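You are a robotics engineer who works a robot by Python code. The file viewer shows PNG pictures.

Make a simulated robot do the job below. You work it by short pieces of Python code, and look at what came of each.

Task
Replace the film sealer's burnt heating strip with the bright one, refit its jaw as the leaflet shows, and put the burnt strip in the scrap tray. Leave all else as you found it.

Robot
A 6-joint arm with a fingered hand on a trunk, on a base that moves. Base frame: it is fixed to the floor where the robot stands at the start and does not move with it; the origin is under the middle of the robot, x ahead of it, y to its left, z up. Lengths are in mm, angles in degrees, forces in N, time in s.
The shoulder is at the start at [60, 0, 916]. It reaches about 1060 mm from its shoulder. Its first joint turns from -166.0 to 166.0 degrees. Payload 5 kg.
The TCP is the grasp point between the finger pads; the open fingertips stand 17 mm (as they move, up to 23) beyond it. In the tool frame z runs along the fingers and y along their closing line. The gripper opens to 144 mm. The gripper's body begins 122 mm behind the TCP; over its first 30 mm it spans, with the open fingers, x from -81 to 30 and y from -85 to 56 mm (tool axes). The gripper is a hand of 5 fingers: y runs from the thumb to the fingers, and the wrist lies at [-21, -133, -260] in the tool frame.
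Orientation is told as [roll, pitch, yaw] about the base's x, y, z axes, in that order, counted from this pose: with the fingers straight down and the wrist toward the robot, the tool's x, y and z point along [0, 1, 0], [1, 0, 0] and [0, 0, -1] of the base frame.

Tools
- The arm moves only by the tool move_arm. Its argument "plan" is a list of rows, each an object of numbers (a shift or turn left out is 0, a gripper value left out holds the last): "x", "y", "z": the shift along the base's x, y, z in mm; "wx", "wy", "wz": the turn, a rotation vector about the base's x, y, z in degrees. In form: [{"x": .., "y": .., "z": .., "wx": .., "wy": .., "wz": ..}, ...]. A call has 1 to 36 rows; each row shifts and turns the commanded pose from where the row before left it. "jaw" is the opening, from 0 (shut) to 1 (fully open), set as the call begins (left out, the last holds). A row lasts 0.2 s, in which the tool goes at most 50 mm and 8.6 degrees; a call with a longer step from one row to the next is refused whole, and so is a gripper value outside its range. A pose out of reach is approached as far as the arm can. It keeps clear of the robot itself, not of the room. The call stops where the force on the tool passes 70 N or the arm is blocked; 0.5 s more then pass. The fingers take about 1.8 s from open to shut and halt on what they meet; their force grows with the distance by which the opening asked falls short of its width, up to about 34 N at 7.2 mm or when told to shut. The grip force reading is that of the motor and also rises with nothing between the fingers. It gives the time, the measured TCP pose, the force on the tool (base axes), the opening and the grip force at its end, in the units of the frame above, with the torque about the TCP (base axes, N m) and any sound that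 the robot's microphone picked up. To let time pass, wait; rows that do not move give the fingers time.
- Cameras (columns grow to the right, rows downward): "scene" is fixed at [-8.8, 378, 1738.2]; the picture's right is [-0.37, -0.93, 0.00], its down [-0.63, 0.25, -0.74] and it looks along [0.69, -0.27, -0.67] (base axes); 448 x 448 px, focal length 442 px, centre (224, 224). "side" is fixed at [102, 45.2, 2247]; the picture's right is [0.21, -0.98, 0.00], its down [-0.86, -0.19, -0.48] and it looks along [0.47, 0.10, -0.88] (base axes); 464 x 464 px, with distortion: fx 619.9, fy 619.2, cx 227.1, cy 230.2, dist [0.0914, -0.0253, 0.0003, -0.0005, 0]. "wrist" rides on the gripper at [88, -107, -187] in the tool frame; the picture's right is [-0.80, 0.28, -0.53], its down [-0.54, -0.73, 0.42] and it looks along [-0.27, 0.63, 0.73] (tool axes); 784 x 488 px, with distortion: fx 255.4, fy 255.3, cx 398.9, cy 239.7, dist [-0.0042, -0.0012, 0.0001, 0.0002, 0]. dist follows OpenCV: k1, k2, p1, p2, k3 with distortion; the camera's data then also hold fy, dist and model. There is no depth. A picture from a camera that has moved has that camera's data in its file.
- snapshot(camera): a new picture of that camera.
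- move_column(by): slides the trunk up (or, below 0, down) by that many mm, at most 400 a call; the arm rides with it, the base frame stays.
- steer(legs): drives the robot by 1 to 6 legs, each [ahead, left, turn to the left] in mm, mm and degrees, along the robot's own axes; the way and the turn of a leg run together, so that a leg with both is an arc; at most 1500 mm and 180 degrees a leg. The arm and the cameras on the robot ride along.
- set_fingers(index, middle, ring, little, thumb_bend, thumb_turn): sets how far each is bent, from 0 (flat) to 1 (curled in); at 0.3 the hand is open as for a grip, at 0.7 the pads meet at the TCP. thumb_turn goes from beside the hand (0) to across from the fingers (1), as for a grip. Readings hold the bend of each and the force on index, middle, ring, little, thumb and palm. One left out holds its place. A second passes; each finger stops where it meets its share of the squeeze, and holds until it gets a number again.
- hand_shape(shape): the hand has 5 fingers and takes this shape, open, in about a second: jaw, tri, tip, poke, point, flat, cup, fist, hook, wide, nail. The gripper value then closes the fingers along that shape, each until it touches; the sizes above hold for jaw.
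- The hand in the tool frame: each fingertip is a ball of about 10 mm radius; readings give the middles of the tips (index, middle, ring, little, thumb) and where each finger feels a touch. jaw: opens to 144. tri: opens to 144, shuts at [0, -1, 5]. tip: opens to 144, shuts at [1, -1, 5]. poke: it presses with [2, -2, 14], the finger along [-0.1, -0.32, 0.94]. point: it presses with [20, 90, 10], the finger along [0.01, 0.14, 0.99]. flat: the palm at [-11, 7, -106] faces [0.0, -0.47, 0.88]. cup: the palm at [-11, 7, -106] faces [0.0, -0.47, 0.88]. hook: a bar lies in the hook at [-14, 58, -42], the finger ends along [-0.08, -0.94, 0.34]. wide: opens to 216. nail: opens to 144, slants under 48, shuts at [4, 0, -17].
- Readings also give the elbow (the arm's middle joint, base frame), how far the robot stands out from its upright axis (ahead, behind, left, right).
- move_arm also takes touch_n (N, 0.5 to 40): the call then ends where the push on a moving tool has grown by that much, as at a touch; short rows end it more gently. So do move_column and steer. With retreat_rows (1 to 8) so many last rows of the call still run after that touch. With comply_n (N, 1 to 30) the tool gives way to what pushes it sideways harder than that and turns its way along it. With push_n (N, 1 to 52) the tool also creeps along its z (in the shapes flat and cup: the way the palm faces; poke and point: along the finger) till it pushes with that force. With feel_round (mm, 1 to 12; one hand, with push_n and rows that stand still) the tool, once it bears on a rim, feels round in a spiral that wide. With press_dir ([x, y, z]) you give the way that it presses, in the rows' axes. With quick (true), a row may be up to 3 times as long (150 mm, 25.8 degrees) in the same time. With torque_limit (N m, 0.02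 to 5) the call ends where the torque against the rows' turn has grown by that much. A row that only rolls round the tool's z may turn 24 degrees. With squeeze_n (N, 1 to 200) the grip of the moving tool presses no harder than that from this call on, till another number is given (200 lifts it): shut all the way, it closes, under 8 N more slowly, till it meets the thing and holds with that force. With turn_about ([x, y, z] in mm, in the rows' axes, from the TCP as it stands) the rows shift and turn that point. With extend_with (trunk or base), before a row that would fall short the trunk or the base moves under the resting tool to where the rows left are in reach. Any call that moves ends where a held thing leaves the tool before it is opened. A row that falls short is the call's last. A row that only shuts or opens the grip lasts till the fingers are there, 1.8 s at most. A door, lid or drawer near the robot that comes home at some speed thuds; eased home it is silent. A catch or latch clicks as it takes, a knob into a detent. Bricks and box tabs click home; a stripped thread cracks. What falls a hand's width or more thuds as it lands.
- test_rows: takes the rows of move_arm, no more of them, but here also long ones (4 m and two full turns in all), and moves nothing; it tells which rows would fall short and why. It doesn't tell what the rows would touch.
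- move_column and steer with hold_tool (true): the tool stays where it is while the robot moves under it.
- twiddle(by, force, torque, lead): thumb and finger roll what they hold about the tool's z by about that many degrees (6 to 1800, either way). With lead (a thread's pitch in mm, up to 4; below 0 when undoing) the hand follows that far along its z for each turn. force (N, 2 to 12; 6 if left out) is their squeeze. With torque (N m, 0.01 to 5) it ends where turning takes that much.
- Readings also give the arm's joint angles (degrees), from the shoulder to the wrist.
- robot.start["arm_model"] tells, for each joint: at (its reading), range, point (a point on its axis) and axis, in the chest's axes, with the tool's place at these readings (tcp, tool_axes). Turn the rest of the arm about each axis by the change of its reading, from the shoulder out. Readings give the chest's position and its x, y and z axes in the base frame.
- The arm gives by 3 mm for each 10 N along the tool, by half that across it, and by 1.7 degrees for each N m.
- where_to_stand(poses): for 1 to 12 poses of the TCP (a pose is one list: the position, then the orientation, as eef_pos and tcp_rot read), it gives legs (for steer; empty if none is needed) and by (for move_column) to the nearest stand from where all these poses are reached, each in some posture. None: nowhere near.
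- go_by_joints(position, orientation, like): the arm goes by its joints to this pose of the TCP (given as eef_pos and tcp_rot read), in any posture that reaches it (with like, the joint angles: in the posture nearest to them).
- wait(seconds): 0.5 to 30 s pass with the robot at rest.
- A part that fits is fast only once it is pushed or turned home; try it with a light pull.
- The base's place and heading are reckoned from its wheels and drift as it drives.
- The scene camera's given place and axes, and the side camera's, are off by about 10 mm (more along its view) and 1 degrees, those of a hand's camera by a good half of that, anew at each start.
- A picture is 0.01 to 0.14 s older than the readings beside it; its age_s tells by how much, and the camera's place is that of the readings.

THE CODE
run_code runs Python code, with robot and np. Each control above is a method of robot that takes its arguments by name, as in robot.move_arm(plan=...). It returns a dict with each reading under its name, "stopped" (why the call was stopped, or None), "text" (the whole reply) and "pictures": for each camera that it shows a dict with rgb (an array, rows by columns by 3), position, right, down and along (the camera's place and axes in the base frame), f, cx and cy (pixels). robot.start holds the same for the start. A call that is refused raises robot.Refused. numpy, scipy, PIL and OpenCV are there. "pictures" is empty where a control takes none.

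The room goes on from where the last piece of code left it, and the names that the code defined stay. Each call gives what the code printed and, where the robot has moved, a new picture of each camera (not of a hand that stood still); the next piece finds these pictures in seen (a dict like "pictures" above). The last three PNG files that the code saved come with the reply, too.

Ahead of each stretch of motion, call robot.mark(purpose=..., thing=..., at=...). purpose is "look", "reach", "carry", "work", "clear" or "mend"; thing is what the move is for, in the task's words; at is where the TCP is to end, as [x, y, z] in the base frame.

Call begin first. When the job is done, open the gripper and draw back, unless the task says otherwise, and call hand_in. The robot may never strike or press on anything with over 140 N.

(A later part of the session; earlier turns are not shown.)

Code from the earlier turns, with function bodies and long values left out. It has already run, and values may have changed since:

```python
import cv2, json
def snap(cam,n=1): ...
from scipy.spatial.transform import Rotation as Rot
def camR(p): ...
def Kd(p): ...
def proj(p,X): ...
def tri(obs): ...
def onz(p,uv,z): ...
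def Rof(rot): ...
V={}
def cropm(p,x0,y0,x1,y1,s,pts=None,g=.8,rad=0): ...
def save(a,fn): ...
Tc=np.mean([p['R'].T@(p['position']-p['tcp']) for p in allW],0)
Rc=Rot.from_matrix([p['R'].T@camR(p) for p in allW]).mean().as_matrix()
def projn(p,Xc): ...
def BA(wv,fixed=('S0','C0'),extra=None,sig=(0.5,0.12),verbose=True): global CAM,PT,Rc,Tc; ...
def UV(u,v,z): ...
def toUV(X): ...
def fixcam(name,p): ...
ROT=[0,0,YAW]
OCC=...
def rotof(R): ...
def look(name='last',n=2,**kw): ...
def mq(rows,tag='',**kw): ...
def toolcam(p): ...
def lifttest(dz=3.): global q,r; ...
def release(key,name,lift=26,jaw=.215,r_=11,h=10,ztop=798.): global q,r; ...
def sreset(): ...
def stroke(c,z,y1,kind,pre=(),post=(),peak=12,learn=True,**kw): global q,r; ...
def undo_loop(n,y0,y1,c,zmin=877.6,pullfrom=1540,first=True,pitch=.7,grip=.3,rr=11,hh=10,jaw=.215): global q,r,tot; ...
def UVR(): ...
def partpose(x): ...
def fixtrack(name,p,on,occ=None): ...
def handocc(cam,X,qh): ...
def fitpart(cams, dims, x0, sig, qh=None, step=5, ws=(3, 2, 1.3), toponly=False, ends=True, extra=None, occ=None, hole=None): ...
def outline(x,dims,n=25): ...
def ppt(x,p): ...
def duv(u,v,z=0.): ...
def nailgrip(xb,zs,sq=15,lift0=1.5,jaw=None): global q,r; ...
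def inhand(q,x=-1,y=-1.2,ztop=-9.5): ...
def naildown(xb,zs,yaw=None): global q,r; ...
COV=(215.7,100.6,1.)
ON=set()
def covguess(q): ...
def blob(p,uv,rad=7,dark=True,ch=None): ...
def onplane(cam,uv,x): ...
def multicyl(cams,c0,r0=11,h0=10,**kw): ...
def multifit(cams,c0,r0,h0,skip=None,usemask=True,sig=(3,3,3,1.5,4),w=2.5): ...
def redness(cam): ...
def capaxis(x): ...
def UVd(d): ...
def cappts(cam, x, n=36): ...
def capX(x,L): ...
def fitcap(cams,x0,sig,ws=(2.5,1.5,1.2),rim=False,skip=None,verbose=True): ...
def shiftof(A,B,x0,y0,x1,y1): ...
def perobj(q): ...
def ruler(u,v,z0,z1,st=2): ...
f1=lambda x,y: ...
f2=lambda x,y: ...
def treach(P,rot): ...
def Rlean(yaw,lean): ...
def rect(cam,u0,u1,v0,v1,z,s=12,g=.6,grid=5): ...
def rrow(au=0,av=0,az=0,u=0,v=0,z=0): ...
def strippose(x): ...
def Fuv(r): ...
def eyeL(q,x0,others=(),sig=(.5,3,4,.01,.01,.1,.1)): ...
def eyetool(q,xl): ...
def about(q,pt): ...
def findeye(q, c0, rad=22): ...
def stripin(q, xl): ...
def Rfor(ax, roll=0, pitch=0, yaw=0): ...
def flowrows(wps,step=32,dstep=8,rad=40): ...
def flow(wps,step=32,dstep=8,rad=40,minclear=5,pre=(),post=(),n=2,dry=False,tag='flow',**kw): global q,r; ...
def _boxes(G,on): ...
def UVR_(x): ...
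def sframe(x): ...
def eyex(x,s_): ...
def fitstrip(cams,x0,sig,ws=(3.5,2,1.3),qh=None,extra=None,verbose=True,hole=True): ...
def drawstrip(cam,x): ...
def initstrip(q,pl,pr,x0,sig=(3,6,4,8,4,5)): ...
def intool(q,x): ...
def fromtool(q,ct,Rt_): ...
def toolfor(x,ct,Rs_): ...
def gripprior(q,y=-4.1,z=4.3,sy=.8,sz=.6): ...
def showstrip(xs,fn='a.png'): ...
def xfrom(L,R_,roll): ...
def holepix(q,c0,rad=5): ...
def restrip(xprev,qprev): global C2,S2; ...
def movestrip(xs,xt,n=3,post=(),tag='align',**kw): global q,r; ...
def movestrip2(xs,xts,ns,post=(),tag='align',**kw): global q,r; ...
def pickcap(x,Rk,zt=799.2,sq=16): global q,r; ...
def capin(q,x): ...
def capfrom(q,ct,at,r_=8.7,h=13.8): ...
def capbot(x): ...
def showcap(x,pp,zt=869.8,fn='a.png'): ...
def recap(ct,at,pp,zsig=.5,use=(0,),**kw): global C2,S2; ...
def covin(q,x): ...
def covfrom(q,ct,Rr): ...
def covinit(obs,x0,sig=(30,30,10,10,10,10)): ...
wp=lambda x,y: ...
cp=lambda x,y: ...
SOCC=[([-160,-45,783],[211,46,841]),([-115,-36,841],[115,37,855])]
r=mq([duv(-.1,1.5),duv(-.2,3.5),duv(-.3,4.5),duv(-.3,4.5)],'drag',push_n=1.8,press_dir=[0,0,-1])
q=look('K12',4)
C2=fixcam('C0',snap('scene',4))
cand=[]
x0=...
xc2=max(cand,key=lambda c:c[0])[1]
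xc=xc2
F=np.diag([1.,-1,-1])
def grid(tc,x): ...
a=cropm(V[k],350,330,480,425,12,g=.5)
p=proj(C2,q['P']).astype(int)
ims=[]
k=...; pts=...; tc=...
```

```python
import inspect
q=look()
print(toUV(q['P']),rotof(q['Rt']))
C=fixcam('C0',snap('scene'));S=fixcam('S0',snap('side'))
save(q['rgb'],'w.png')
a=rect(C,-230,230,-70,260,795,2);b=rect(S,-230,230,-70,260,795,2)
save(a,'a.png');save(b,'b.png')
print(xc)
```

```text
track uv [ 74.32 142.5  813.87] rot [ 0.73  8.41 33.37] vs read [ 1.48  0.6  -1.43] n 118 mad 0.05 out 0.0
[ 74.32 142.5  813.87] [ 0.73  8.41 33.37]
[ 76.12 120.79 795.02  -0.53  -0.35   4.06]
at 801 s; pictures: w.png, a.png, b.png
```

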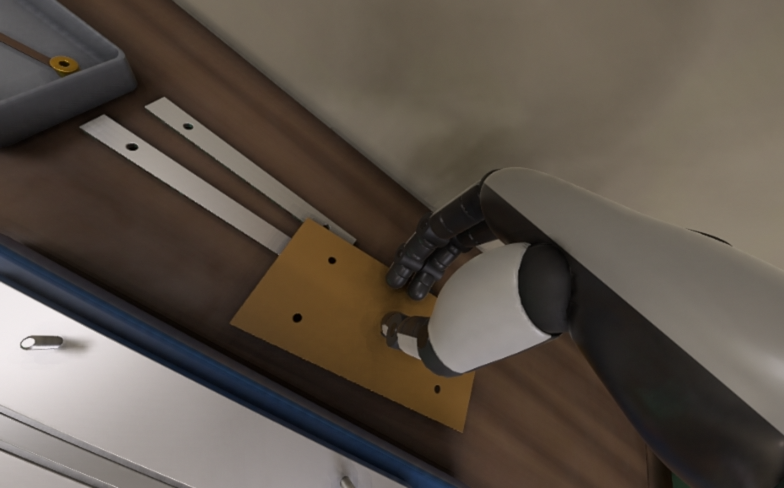

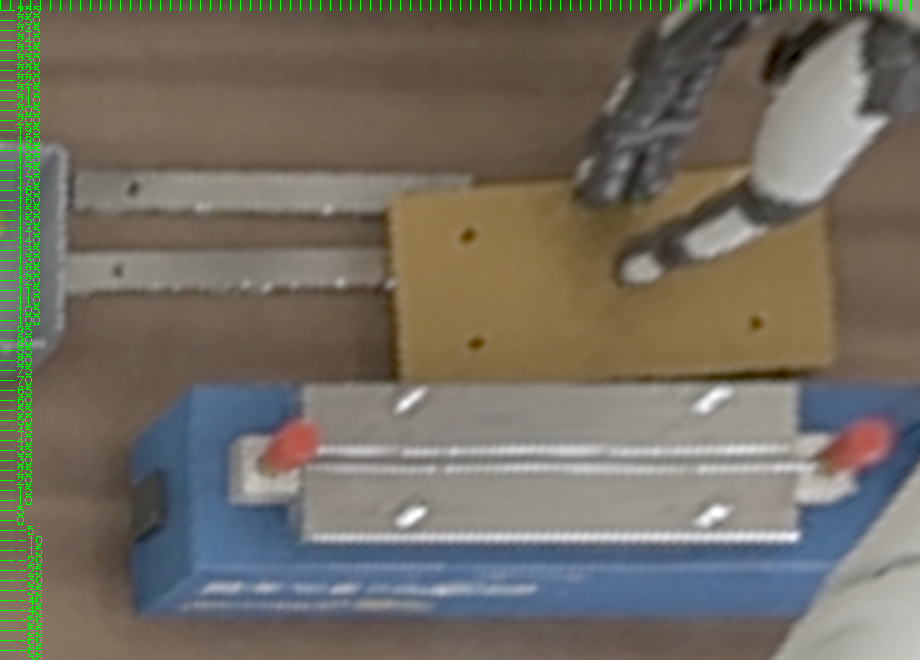

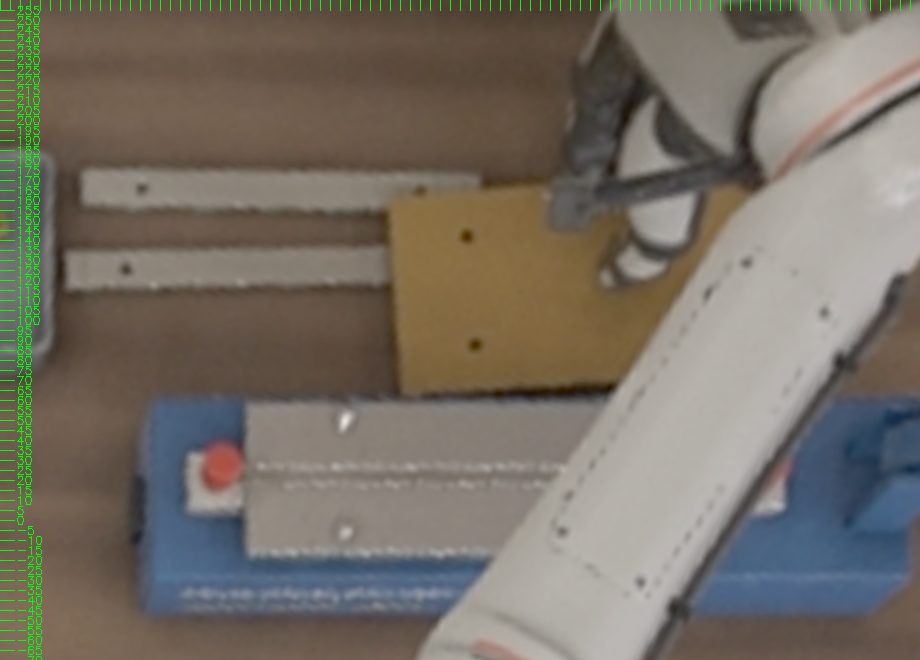

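```python
robot.mark(purpose='mend',thing='cover sheet',at=[float(x) for x in UV(74,142,810)])
r=robot.set_fingers(thumb_bend=0.317)
print(r['text'])
q=look()
tips=np.array(r['fingertips']);print(toUV(q['P']+tips@q['Rt'].T))
print(toUV(q['P']+q['Rt']@np.array(r['touch'][0])) if r['touch'][0] is not None else None)
C=fixcam('C0',snap('scene'));S=fixcam('S0',snap('side'))
xc=fitpart([q,C,S],COV,xc,[2,2,.5,1,1,1],q,occ=SOCC)
save(q['rgb'],'w.png')
```

```text
t: 802.2
eef_pos: [858.0, 4.7, 815.7]
tcp_rot: [0.8, 8.5, 33.4]
wrist_force: [-1.4, 0.2, 1.9]
mean force: [-0.69, -0.1, 2.02]
moment: [0.03, -0.03, 0.02]
opening: 59.3
finger_force: 1.0
shape: fingers
bend: [0.65, 0.65, 0.95, 0.96, 0.44, 1.0]
finger forces: [2.0, 0.0, 0.0, 0.0, 0.0, 0.1]
fingertips: [[11.9, 18.9, 5.9], [-12.0, 20.3, 4.7], [-34.7, -10.3, -79.2], [-51.5, -11.8, -88.3], [-6.2, -52.4, 5.5]]
touch: [[6.7, 21.3, 17.0], -, -, -, -]
joint angles: [5.2, 59.3, 0.0, 31.9, -3.1, 79.5, -64.9]
elbow: [380.6, -29.4, 1063.1]
trunk travel left (down, up): [-325.0, 265.0]
robot x, y, heading: [-1.0, 0.9, 0.3]
stands out: [950.0, 319.0, 319.0, 319.0]
chest position: [1.6, 0.0, 916.2]
chest axes: [[1.0, 0.0, -0.0018], [0.0, 1.0, -0.0003], [0.0018, 0.0003, 1.0]]
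  track uv [ 74.42 142.72 814.31] rot [ 0.73  8.34 33.4 ] vs read [ 1.73  0.62 -0.99] n 120 mad 0.05 out 0.02
[[ 61.19 159.68 805.88]
 [ 84.93 162.92 806.56]
 [109.95 146.54 893.72]
 [126.84 147.57 902.73]
 [ 84.34  90.65 816.39]]
[ 66.18 160.8  794.49]
  part [ 76.44 120.8  794.74  -0.28  -0.58   4.01] [(102, np.float64(0.08)), (92, np.float64(0.13)), (74, np.float64(0.35))]
at 802 s; pictures: scene, wrist, side, w.png
```

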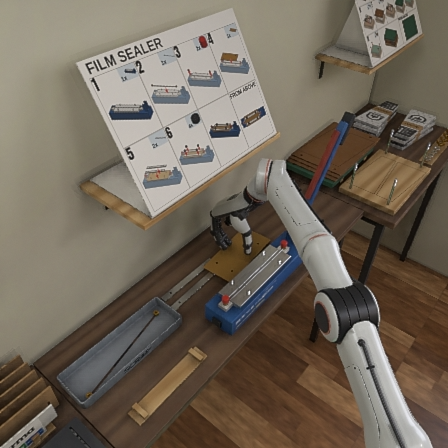

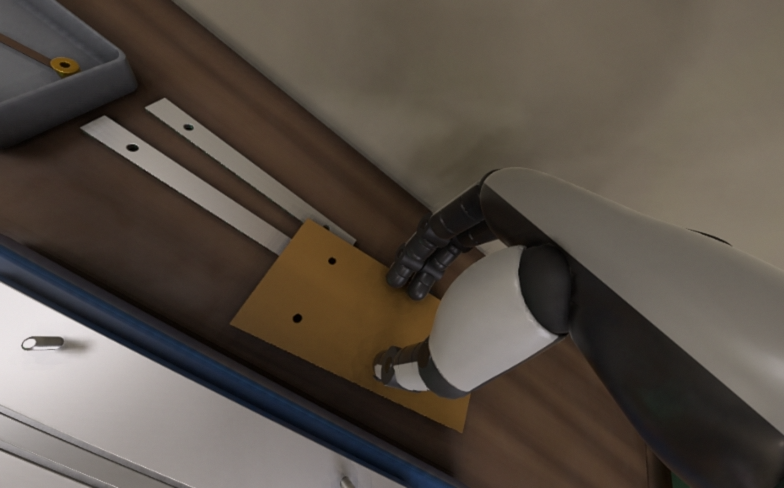

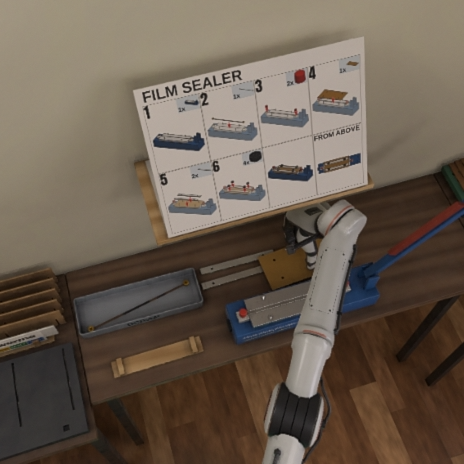

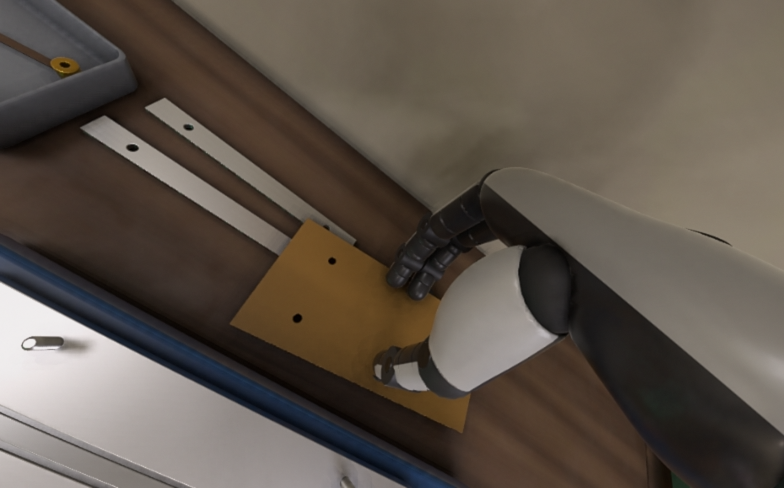

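```python
s_=robot.snapshot(camera='wrist');print(s_['text'])
```

```text
taken
at 802 s; pictures: none, as the robot has not moved
```

```python
q=look(verbose=False)
pts=projn(q,(np.array([[-6.2,-52.4,5.5],[0,-80,3],[11.9,18.9,5.9],[-12,20.3,4.7]])-Tc)@Rc);print(pts)
save(cropm(q,330,220,520,440,5,pts),'a.png')
print(robot.start['text'][:1500])
```

```text
[[386.98 365.14]
 [368.75 402.37]
 [395.34 277.84]
 [416.64 288.86]]
t: 0.0
eef_pos: [537.1, -32.3, 993.6]
tcp_rot: [0.1, 0.1, 0.0]
wrist_force: [0.4, -0.5, -1.5]
moment: [0.0, 0.0, -0.03]
opening: 143.7
finger_force: 0.2
shape: jaw
bend: [0.3, 0.3, 0.3, 0.3, 0.3, 0.97]
finger forces: [0.0, 0.0, 0.0, 0.0, 0.1, 0.0]
fingertips: [[8.0, 81.3, 5.3], [-15.7, 82.7, 5.7], [-39.1, 83.1, 0.0], [-61.1, 80.2, -26.1], [0.1, -82.9, 3.7]]
joint angles: [8.9, -16.6, 0.0, 113.9, -6.9, 54.0, -26.6]
elbow: [-0.6, 10.6, 1267.3]
trunk travel left (down, up): [-325.0, 265.0]
robot x, y, heading: [-1.0, 0.9, 0.3]
stands out: [645.0, 319.0, 319.0, 319.0]
chest position: [-0.8, -0.1, 916.4]
chest axes: [[1.0, 0.0, -0.0004], [0.0, 1.0, -0.0003], [0.0004, 0.0003, 1.0]]
at 802 s; pictures: a.png
```

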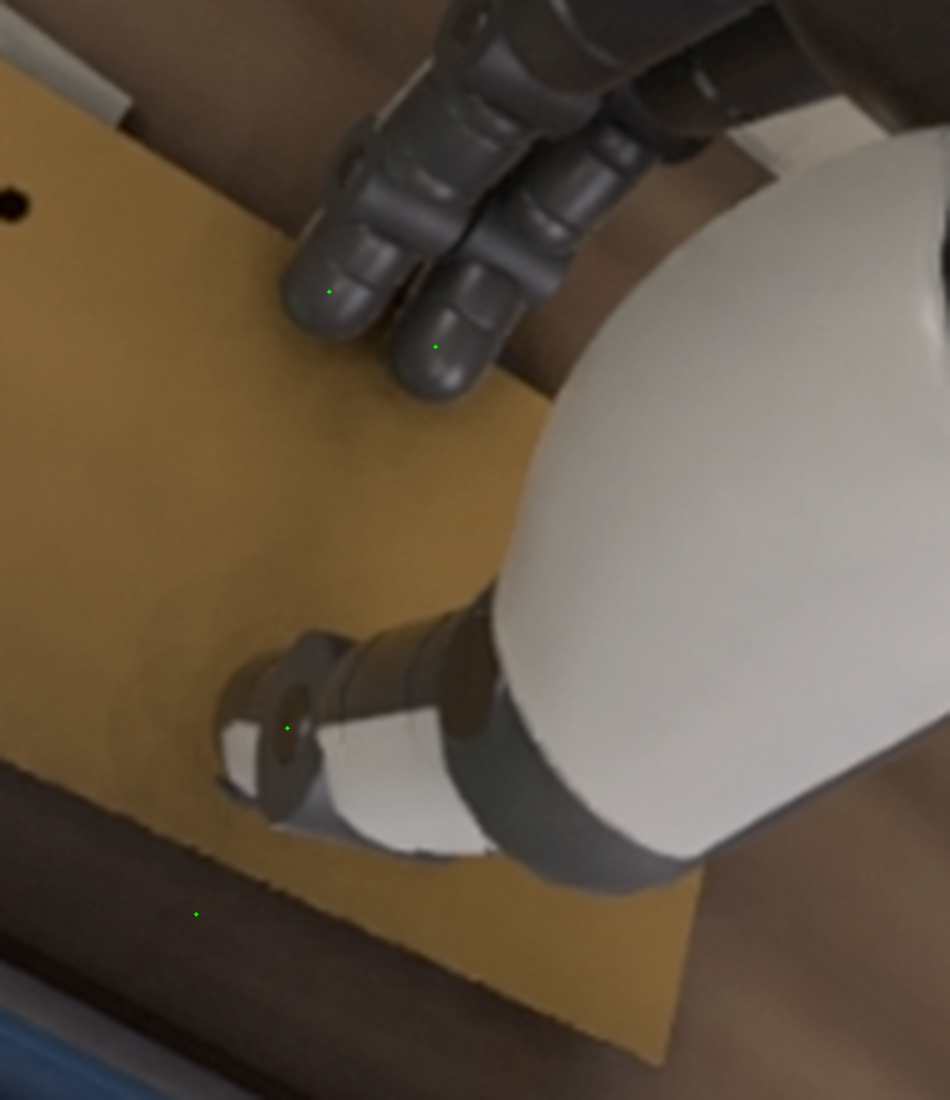

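```python
r=robot.set_fingers(thumb_bend=0.317)
print(r['t'],r['bend'],r['fingertips'],r['touch'],r['finger forces'],r['mean force'])
q=look()
tips=np.array(r['fingertips']);print(toUV(q['P']+tips@q['Rt'].T))
save(cropm(q,300,220,520,460,4,projn(q,(tips[[0,1,4]]-Tc)@Rc)),'a.png')
```

```text
803.5 [0.65, 0.65, 0.95, 0.96, 0.34, 1.0] [[11.9, 18.9, 5.9], [-12.0, 20.3, 4.7], [-34.7, -10.3, -79.2], [-51.5, -11.8, -88.3], [-7.5, -68.7, 4.5]] [[7.8, 20.9, 17.4], None, None, None, None] [2.1, 0.0, 0.1, 0.0, 0.0, 0.0] [-0.53, -0.02, 2.16]
  track uv [ 74.18 142.73 814.3 ] rot [ 0.76  8.35 33.4 ] vs read [ 1.62  0.83 -1.  ] n 119 mad 0.05 out 0.03
[[ 60.94 159.68 805.87]
 [ 84.69 162.92 806.54]
 [109.75 146.55 893.69]
 [126.63 147.58 902.69]
 [ 86.58  74.81 819.72]]
at 804 s; pictures: scene, wrist, side, a.png
```

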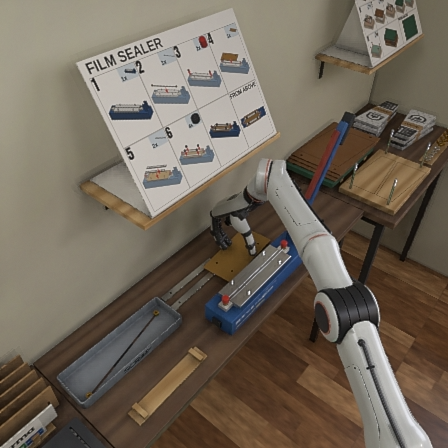

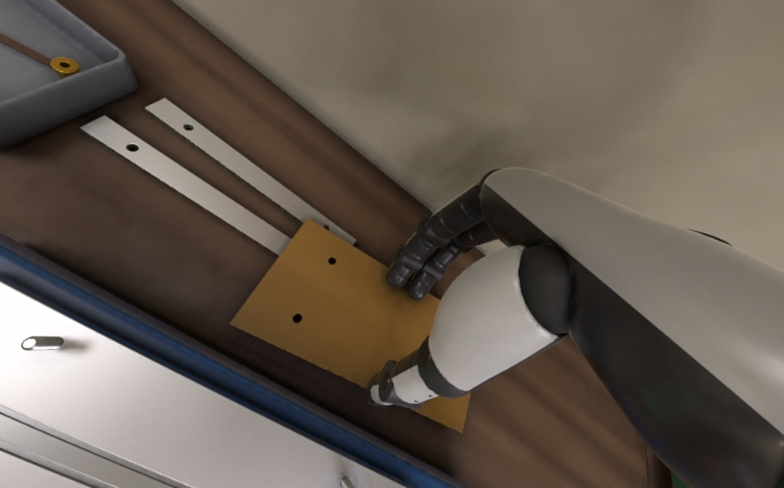

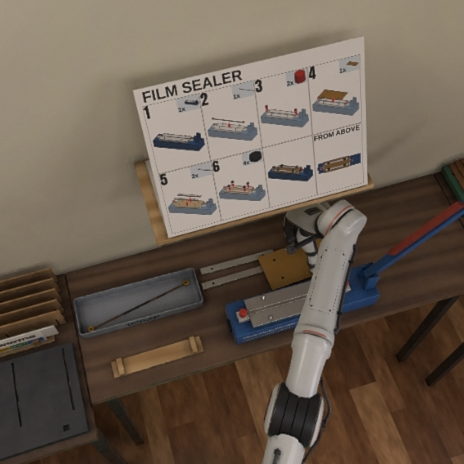

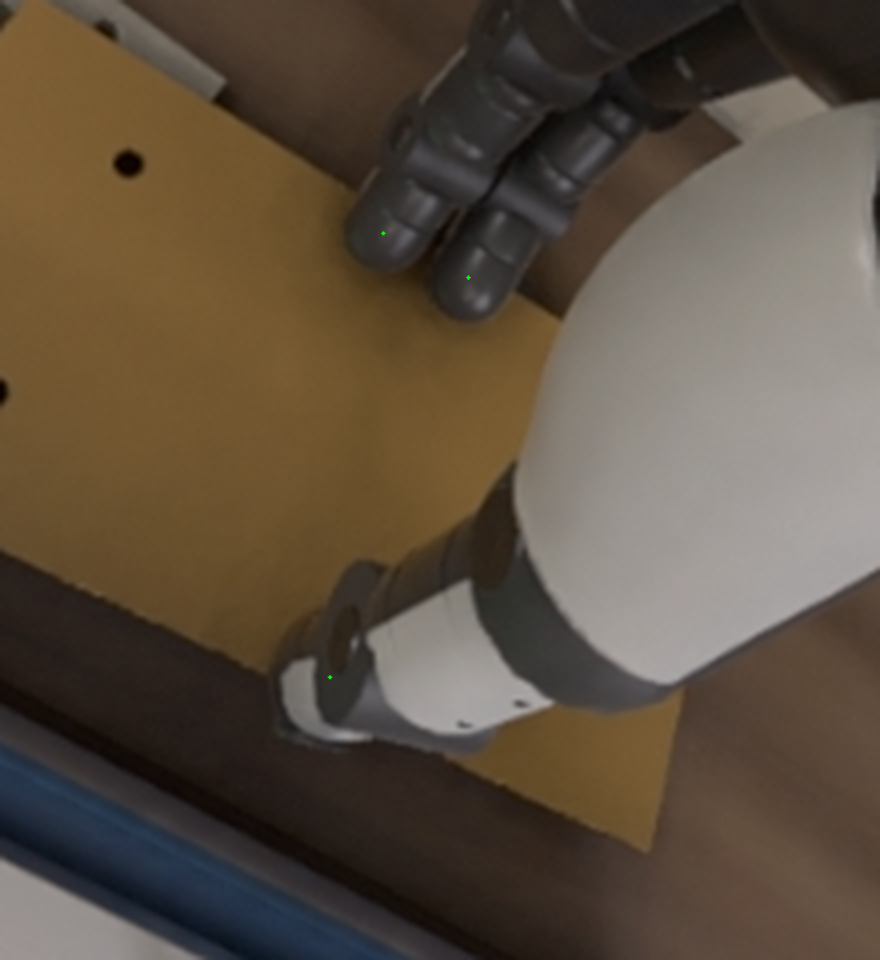

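```python
r=robot.set_fingers(thumb_bend=0.26)
print(r['t'],r['bend'],r['fingertips'],r['touch'],r['finger forces'],r['mean force'])
q=look()
tips=np.array(r['fingertips']);print(toUV(q['P']+tips@q['Rt'].T))
save(cropm(q,300,220,520,460,4,projn(q,(tips[[0,1,4]]-Tc)@Rc)),'a.png')
C=fixcam('C0',snap('scene'));S=fixcam('S0',snap('side'))
X=q['P']+tips[[0,4]]@q['Rt'].T
p=proj(C,X);print(p)
save(cropm(C,205,195,285,275,11,p),'b.png')
p=proj(S,X);print(p)
save(cropm(S,270,210,350,290,11,p),'c.png')
```

```text
804.8 [0.65, 0.65, 0.95, 0.96, 0.34, 1.0] [[11.9, 18.9, 5.9], [-12.0, 20.3, 4.7], [-34.7, -10.3, -79.2], [-51.5, -11.8, -88.3], [-9.9, -85.2, 0.2]] [[7.2, 21.1, 16.8], None, None, None, None] [2.1, 0.0, 0.0, 0.0, 0.0, 0.1] [-0.69, -0.05, 1.99]
  track uv [ 74.26 142.73 814.33] rot [ 0.74  8.34 33.4 ] vs read [ 1.66  0.77 -0.97] n 118 mad 0.06 out 0.02
[[ 61.02 159.69 805.9 ]
 [ 84.76 162.93 806.58]
 [109.8  146.55 893.73]
 [126.69 147.57 902.73]
 [ 90.23  59.32 826.36]]
[[224.26 246.65]
 [257.34 252.  ]]
[[292.61 246.11]
 [318.04 273.2 ]]
at 805 s; pictures: scene, wrist, side, a.png, b.png, c.png
```

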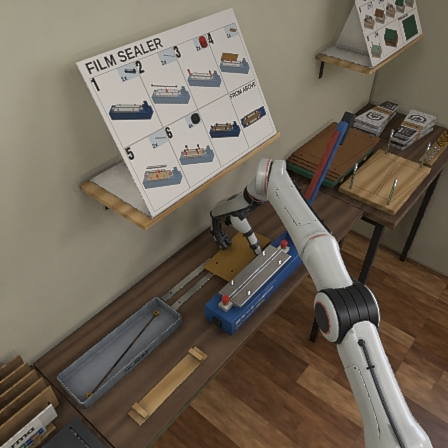

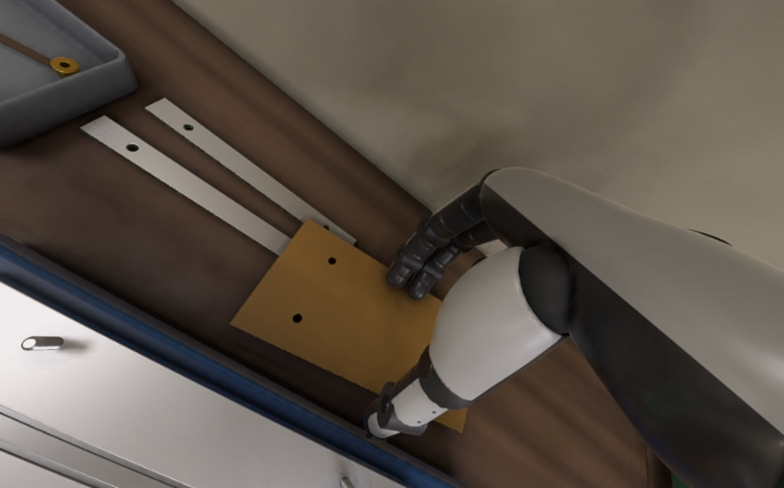

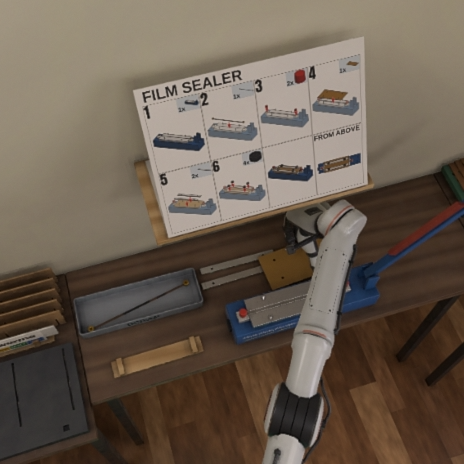

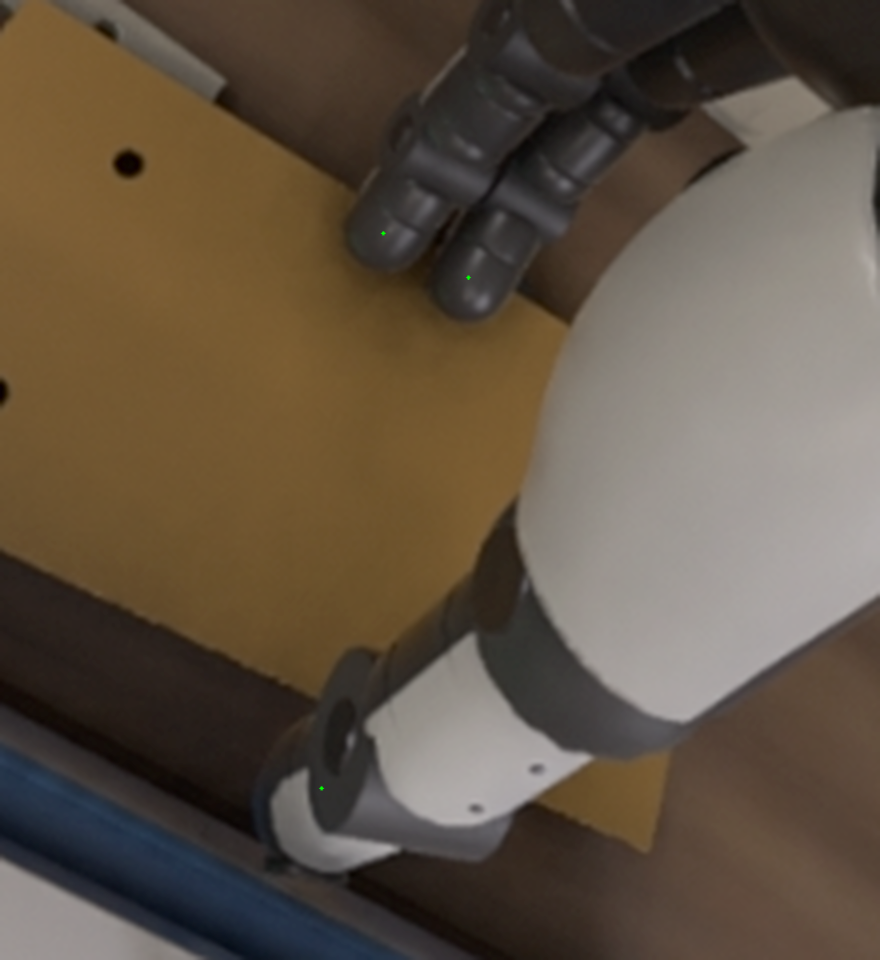

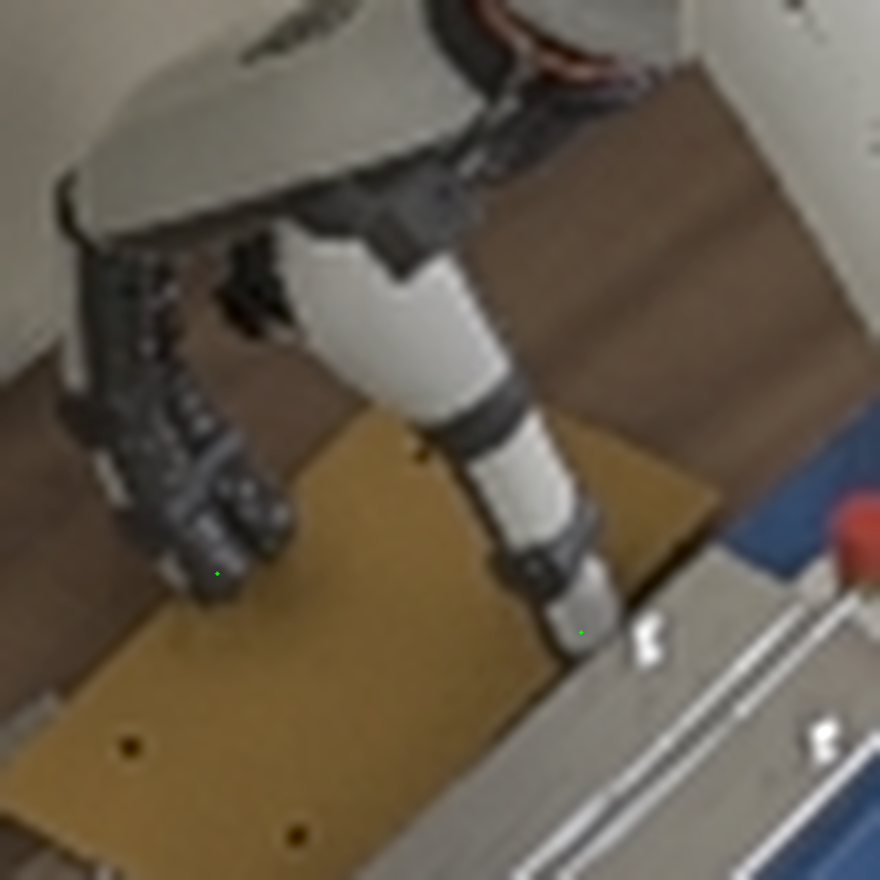

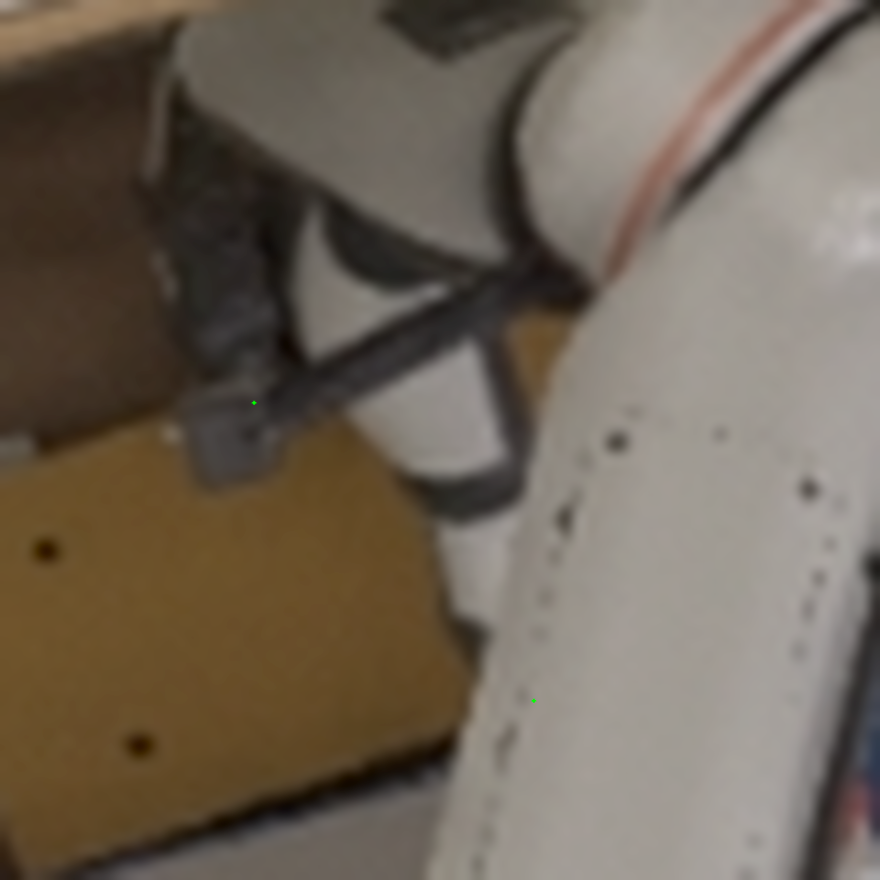

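```python
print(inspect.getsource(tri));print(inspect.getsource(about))
def cp(x,y,x0,y0,s): return ((x+.5)/s-.5+x0,(y+.5)/s-.5+y0)
for a,b in [((340,738),(535,575))]:
    X=tri([(q,cp(*a,300,220,4)),(C,cp(*b,205,195,11))]);print(X)
    X=np.array(X[0] if isinstance(X,tuple) else X);print(toUV(X),(X-q['P'])@q['Rt'])
# rays at assumed x planes
o=(q['position']-q['P'])@q['Rt']
def ray(px):
    X=onz(q,px,800.);d=(X-q['position'])@q['Rt'];return d/np.linalg.norm(d)
for nm,px in [('disc',(340,738)),('kn near',(335,830)),('kn far',(497,850)),('mcp',(497,575))]:
    d=ray(cp(*px,300,220,4));print(nm,[(o+d*(z-o[2])/d[2]).round(1) for z in(-20,-26,-32,-60,-70)])
```

```text
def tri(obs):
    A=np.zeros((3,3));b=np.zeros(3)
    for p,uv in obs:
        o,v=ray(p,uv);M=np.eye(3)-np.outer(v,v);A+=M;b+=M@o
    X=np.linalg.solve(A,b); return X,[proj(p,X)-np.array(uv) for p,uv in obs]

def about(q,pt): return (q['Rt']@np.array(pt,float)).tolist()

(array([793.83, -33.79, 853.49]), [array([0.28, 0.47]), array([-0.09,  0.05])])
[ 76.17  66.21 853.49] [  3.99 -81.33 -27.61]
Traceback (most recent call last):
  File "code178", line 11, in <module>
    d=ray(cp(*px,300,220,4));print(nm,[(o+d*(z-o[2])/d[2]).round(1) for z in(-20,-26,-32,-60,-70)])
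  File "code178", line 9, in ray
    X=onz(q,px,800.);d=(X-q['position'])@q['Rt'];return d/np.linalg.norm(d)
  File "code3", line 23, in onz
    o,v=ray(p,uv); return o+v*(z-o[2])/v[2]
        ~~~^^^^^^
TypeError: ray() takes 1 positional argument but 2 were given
at 805 s; pictures: none, as the robot has not moved
```

```python
import linecache
found=[]
for k in list(linecache.cache):
    if k.startswith('code'):
        L=linecache.getlines(k)
        for i,l in enumerate(L):
            if l.startswith('def ray('): found.append((k,i));print(k,''.join(L[i:i+9]))
```

```text
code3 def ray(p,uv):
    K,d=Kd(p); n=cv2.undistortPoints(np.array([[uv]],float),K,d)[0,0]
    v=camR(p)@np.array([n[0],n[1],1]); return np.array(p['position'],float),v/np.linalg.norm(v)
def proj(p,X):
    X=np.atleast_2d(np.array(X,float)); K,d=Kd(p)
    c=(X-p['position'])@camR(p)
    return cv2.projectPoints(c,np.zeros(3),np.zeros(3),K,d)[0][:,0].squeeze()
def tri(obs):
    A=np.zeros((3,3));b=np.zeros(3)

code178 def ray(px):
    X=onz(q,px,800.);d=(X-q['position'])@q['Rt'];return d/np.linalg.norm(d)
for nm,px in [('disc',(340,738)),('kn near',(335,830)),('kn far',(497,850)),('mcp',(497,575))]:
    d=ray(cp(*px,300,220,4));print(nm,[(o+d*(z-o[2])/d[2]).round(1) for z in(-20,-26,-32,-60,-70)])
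at 805 s; pictures: none, as the robot has not moved
```

```python
def ray(p,uv):
    K,d=Kd(p); n=cv2.undistortPoints(np.array([[uv]],float),K,d)[0,0]
    v=camR(p)@np.array([n[0],n[1],1]); return np.array(p['position'],float),v/np.linalg.norm(v)
o_=(q['position']-q['P'])@q['Rt']
for nm,px in [('disc',(340,738)),('kn near',(335,830)),('kn far',(490,858)),('mcp',(497,575)),('tip edge',(310,875))]:
    d_=ray(q,cp(*px,300,220,4))[1]@q['Rt'];print(nm,[(o_+d_*(z-o_[2])/d_[2]).round(1).tolist() for z in(5,-22,-28,-34,-60)])
# predicted places after the lean
cpt=np.array([7.2,21.,17.]);Xc_=q['P']+q['Rt']@cpt
for phi in(6,7,8):
    R_=UVR()@Rot.from_euler('z',4,degrees=True).as_matrix()@Rot.from_euler('x',phi,degrees=True).as_matrix()@UVR().T@Rof(ROT)
    print(phi,rotof(R_),[toUV(Xc_+R_@(np.array(p)-cpt)).round(1).tolist() for p in ([0,0,0],[-9.9,-85.2,.2],[-8,-94,-28],[-8,-85,-50])])
print(Rof(ROT).T@UVR(),UVR())
```

```text
disc [[-13.3, -76.7, 5.0], [1.2, -80.4, -22.0], [4.5, -81.2, -28.0], [7.7, -82.0, -34.0], [21.7, -85.6, -60.0]]
kn near [[-17.3, -89.5, 5.0], [-2.2, -91.4, -22.0], [1.1, -91.8, -28.0], [4.5, -92.2, -34.0], [19.1, -94.0, -60.0]]
kn far [[-50.1, -84.2, 5.0], [-30.4, -86.8, -22.0], [-26.0, -87.4, -28.0], [-21.6, -88.0, -34.0], [-2.5, -90.5, -60.0]]
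mcp [[-38.3, -38.1, 5.0], [-20.2, -47.3, -22.0], [-16.2, -49.3, -28.0], [-12.1, -51.3, -34.0], [5.3, -60.2, -60.0]]
tip edge [[-15.0, -96.6, 5.0], [-0.2, -97.5, -22.0], [3.0, -97.7, -28.0], [6.3, -97.9, -34.0], [20.6, -98.7, -60.0]]
6 [-0.   -6.   33.25] [[74.3, 138.4, 809.3], [90.1, 54.6, 800.2], [89.0, 42.8, 827.3], [88.5, 49.4, 850.1]]
7 [ 0.   -7.   33.25] [[74.3, 138.1, 808.9], [90.1, 54.5, 798.3], [89.0, 42.2, 825.2], [88.6, 48.4, 848.1]]
8 [ 0.   -8.   33.25] [[74.3, 137.9, 808.5], [90.1, 54.4, 796.4], [89.1, 41.7, 823.1], [88.7, 47.5, 846.1]]
[[-1. -0.  0.]
 [-0.  1.  0.]
 [ 0.  0. -1.]] [[ 0.49  0.87  0.  ]
 [-0.87  0.49  0.  ]
 [ 0.    0.    1.  ]]
at 805 s; pictures: none, as the robot has not moved
```

```python
def Rroll(phi,yaw=4.,pit=0.): return UVR()@Rot.from_euler('z',yaw,degrees=True).as_matrix()@Rot.from_euler('xy',[phi,pit],degrees=True).as_matrix()@UVR().T@Rof(ROT)
def ease(n): t=np.linspace(0,1,n+1);return np.diff(3*t*t-2*t**3)
def pivrows(Rt,d,n):
    w_=Rot.from_matrix(Rt@q['Rt'].T).as_rotvec(degrees=True);d=UVd(d)
    return [dict(zip(('x','y','z','wx','wy','wz'),map(float,np.r_[d*e,w_*e]))) for e in ease(n)]
robot.mark(purpose='mend',thing='cover sheet',at=[float(x) for x in UV(74.3,143.6,809)])
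r=mq(pivrows(Rroll(2),[0,5.5,0],7),'lean',turn_about=about(q,cpt),touch_n=4)
print(r['fingertips'],r['touch'],r['finger forces'])
q=look();tips=np.array(r['fingertips']);print(toUV(q['P']+tips[[0,1,4]]@q['Rt'].T))
C=fixcam('C0',snap('scene'));S=fixcam('S0',snap('side'))
xc=fitpart([q,C,S],COV,xc,[3,3,1,2,1,2],q,occ=SOCC)
save(cropm(q,200,180,520,488,3),'a.png')
```

```text
lean t 806.5 uv [ 75.12 145.16 812.9 ] [-0.1, -1.7, 33.0] F [-0.2  0.5  1.5] M [0.01, -0.02, 0.01] open 90.3 None []
[[11.2, 19.1, 4.9], [-12.0, 20.3, 4.7], [-34.7, -10.3, -79.2], [-51.5, -11.8, -88.3], [-10.3, -83.2, 1.8]] [[12.8, 20.1, 17.5], None, None, None, None] [1.7, 0.0, 0.0, 0.1, 0.1, 0.0]
  track uv [ 75.03 144.8  811.82] rot [-0.08 -1.62 33.  ] vs read [-0.36 -0.09 -1.08] n 90 mad 0.2 out 0.03
[[ 62.6  163.26 807.44]
 [ 85.67 165.97 807.71]
 [ 90.75  62.54 807.68]]
  part [ 76.16 122.49 795.57   0.11  -0.98   3.54] [(94, np.float64(0.12)), (85, np.float64(0.16)), (72, np.float64(0.33))]
at 807 s; pictures: scene, wrist, side, a.png
```

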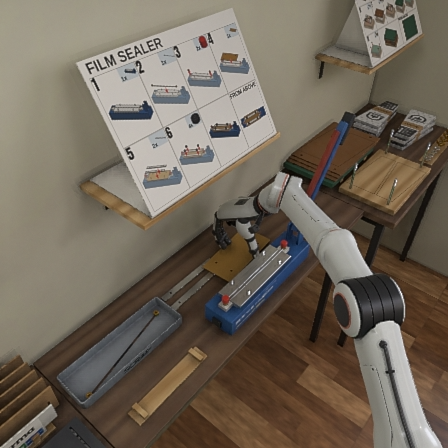

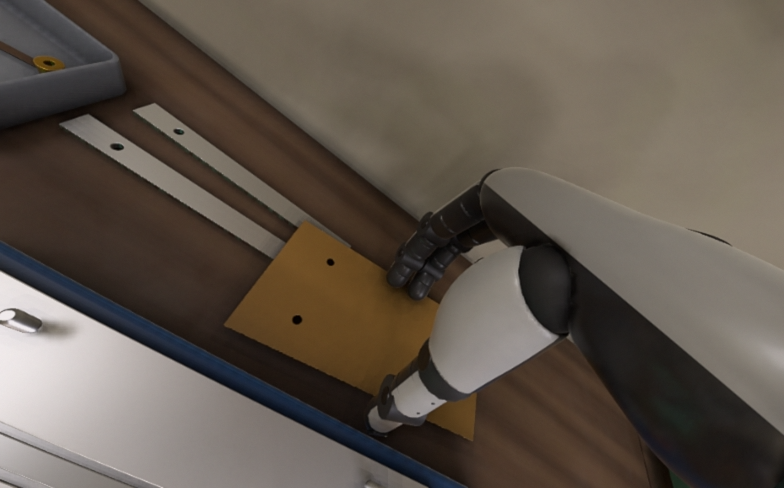

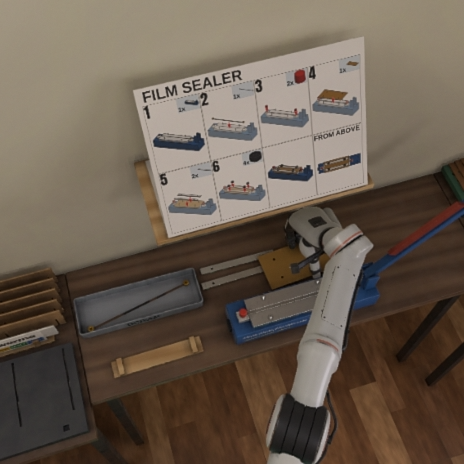

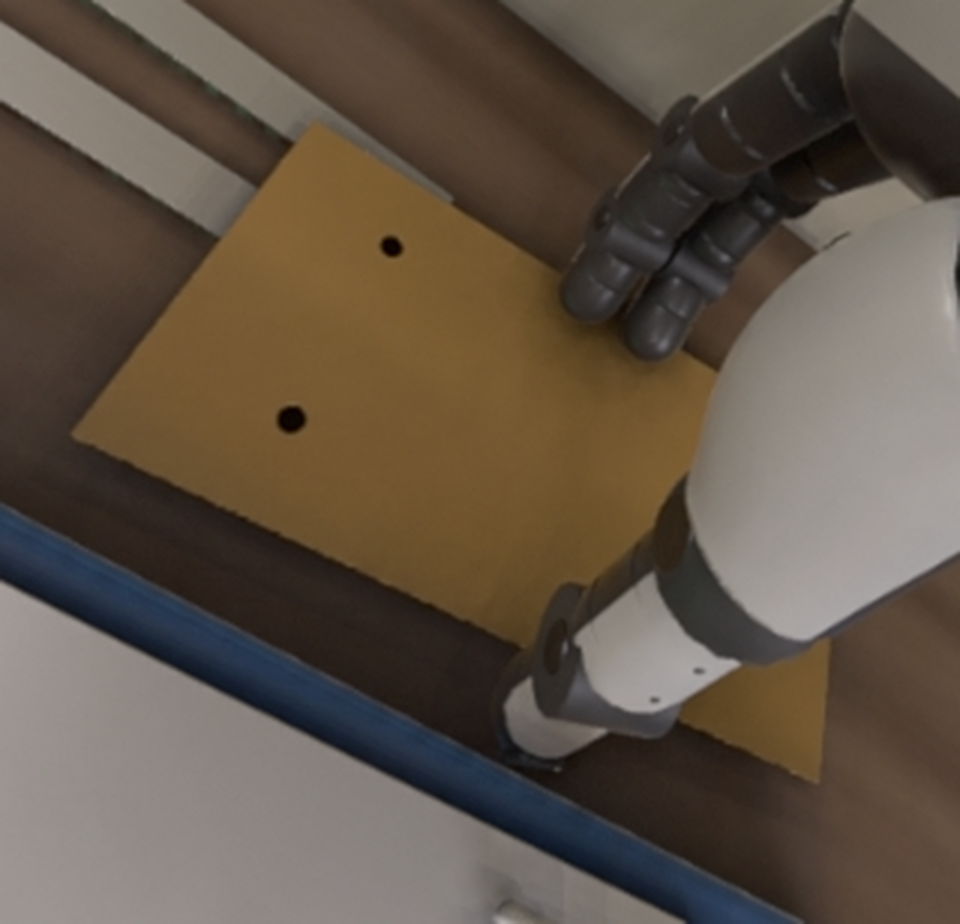

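```python
robot.mark(purpose='mend',thing='cover sheet',at=[float(x) for x in UV(74,163,809)])
rows=pivrows(Rroll(6.6,3.75),[0,0,0],4)+[duv(-1.2*e,20*e) for e in ease(7)]
r=mq(rows,'push',turn_about=about(q,[10,20.5,17.2]),touch_n=4)
print(r['fingertips'],r['touch'],r['finger forces'])
q=look();tips=np.array(r['fingertips']);print(toUV(q['P']+tips[[0,1,4]]@q['Rt'].T))
C=fixcam('C0',snap('scene'));S=fixcam('S0',snap('side'))
save(cropm(q,200,180,520,488,3),'a.png')
save(rect(C,-130,230,-20,260,795,2.5),'b.png')
```

```text
push t 809.2 uv [ 73.   162.85 810.6 ] [-0.1, -7.0, 33.0] F [-0.2 -1.   2.6] M [-0.02, -0.01, 0.01] open 94.5 None []
[[12.0, 21.2, 5.7], [-12.0, 20.3, 4.7], [-34.7, -10.3, -79.2], [-51.5, -11.8, -88.3], [-9.8, -85.9, 1.4]] [None, [-19.1, 16.1, 15.8], None, None, [-9.3, -75.9, 5.1]] [0.0, 2.0, 0.1, 0.1, 0.7, 0.0]
  track uv [ 72.75 163.64 809.37] rot [-0.06 -7.12 33.12] vs read [ 0.57  0.6  -1.23] n 71 mad 0.22 out 0.0
[[ 59.31 184.53 806.33]
 [ 83.32 185.13 807.24]
 [ 88.26  79.43 797.34]]
at 809 s; pictures: scene, wrist, side, a.png, b.png
```

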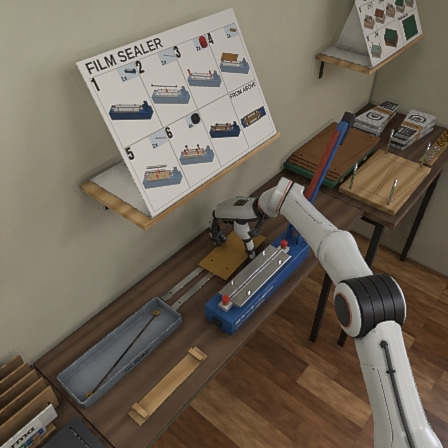

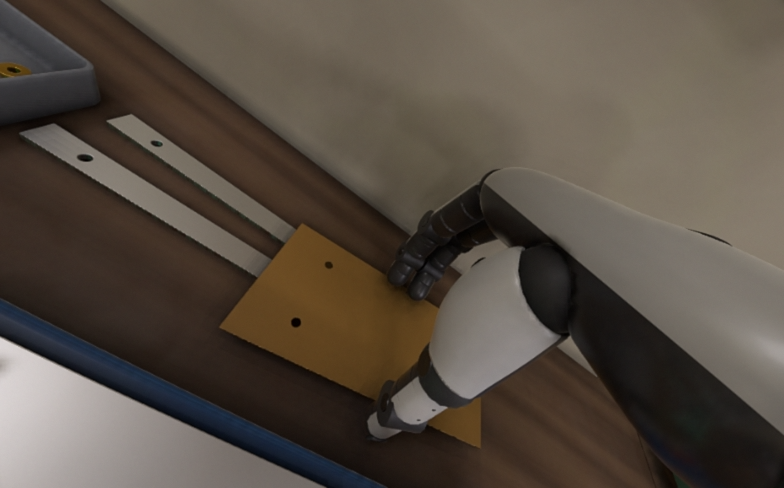

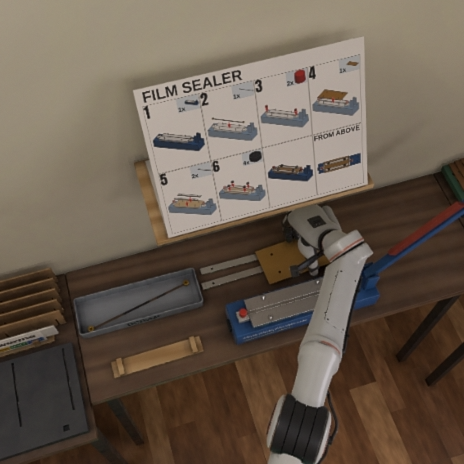

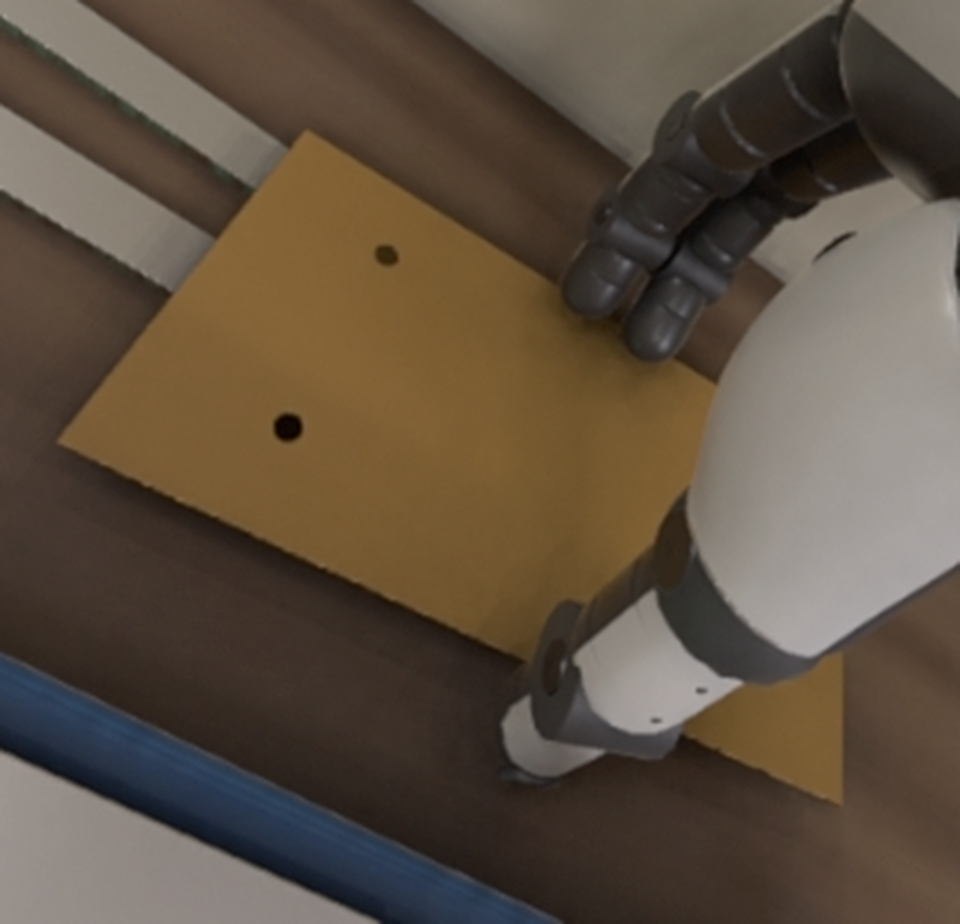

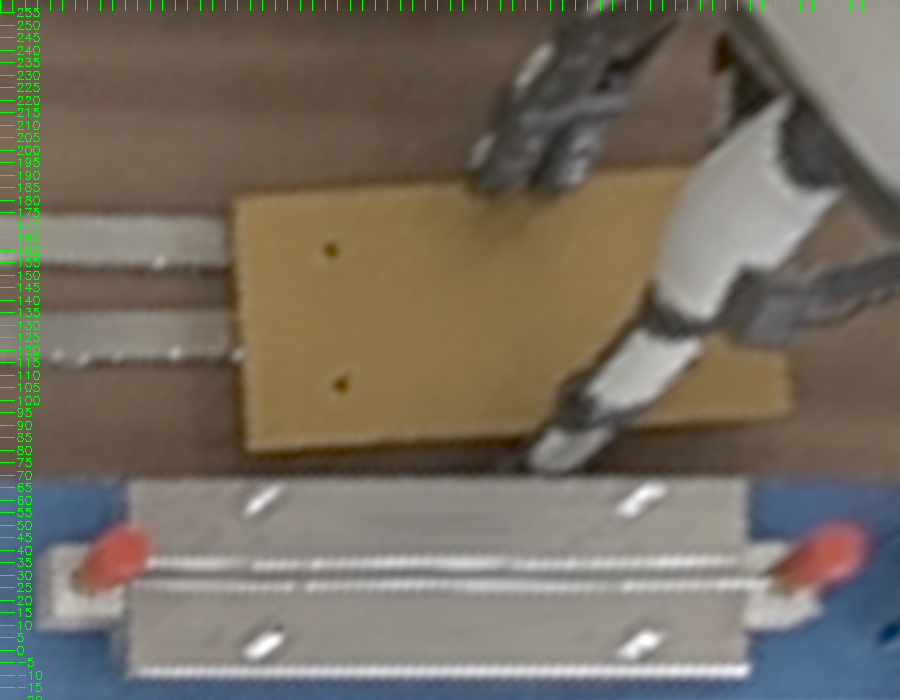

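```python
xc=fitpart([q,C,S],COV,[75.5,138,795,0,0,3.5],[3,3,1,2,1,2],q,occ=SOCC,ws=(4,3,2,1.3))
print(xc)
print(OCC,ON)
```

```text
part [ 74.11 138.08 795.77  -0.35  -0.3    3.62] [(95, np.float64(0.1)), (96, np.float64(0.17)), (65, np.float64(0.19))]
[ 74.11 138.08 795.77  -0.35  -0.3    3.62]
{'post': ([165, -24, 840], [200, 24, 908]), 'switch': ([-166, -17, 795], [-157, 17, 830]), 'blk1': ([-270, -37, 785], [-250, 9, 798]), 'blk2': ([-449, -37, 785], [-429, 9, 798]), 'lever': ([190, -16, 885], [330, 16, 1100]), 'studNL': ([-73, -30, 855], [-66, -24, 868]), 'studFL': ([-73, 24, 855], [-66, 31, 868]), 'studNR': ([66, -30, 855], [73, -24, 868]), 'studFR': ([66, 24, 855], [73, 31, 868]), 'pcover': ([-42, 88, 790], [190, 210, 796]), 'eyeL': ([-141, -11, 849], [-119, 11, 878]), 'eyeR': ([119, -11, 849], [141, 11, 878])} set()
at 809 s; pictures: none, as the robot has not moved
```

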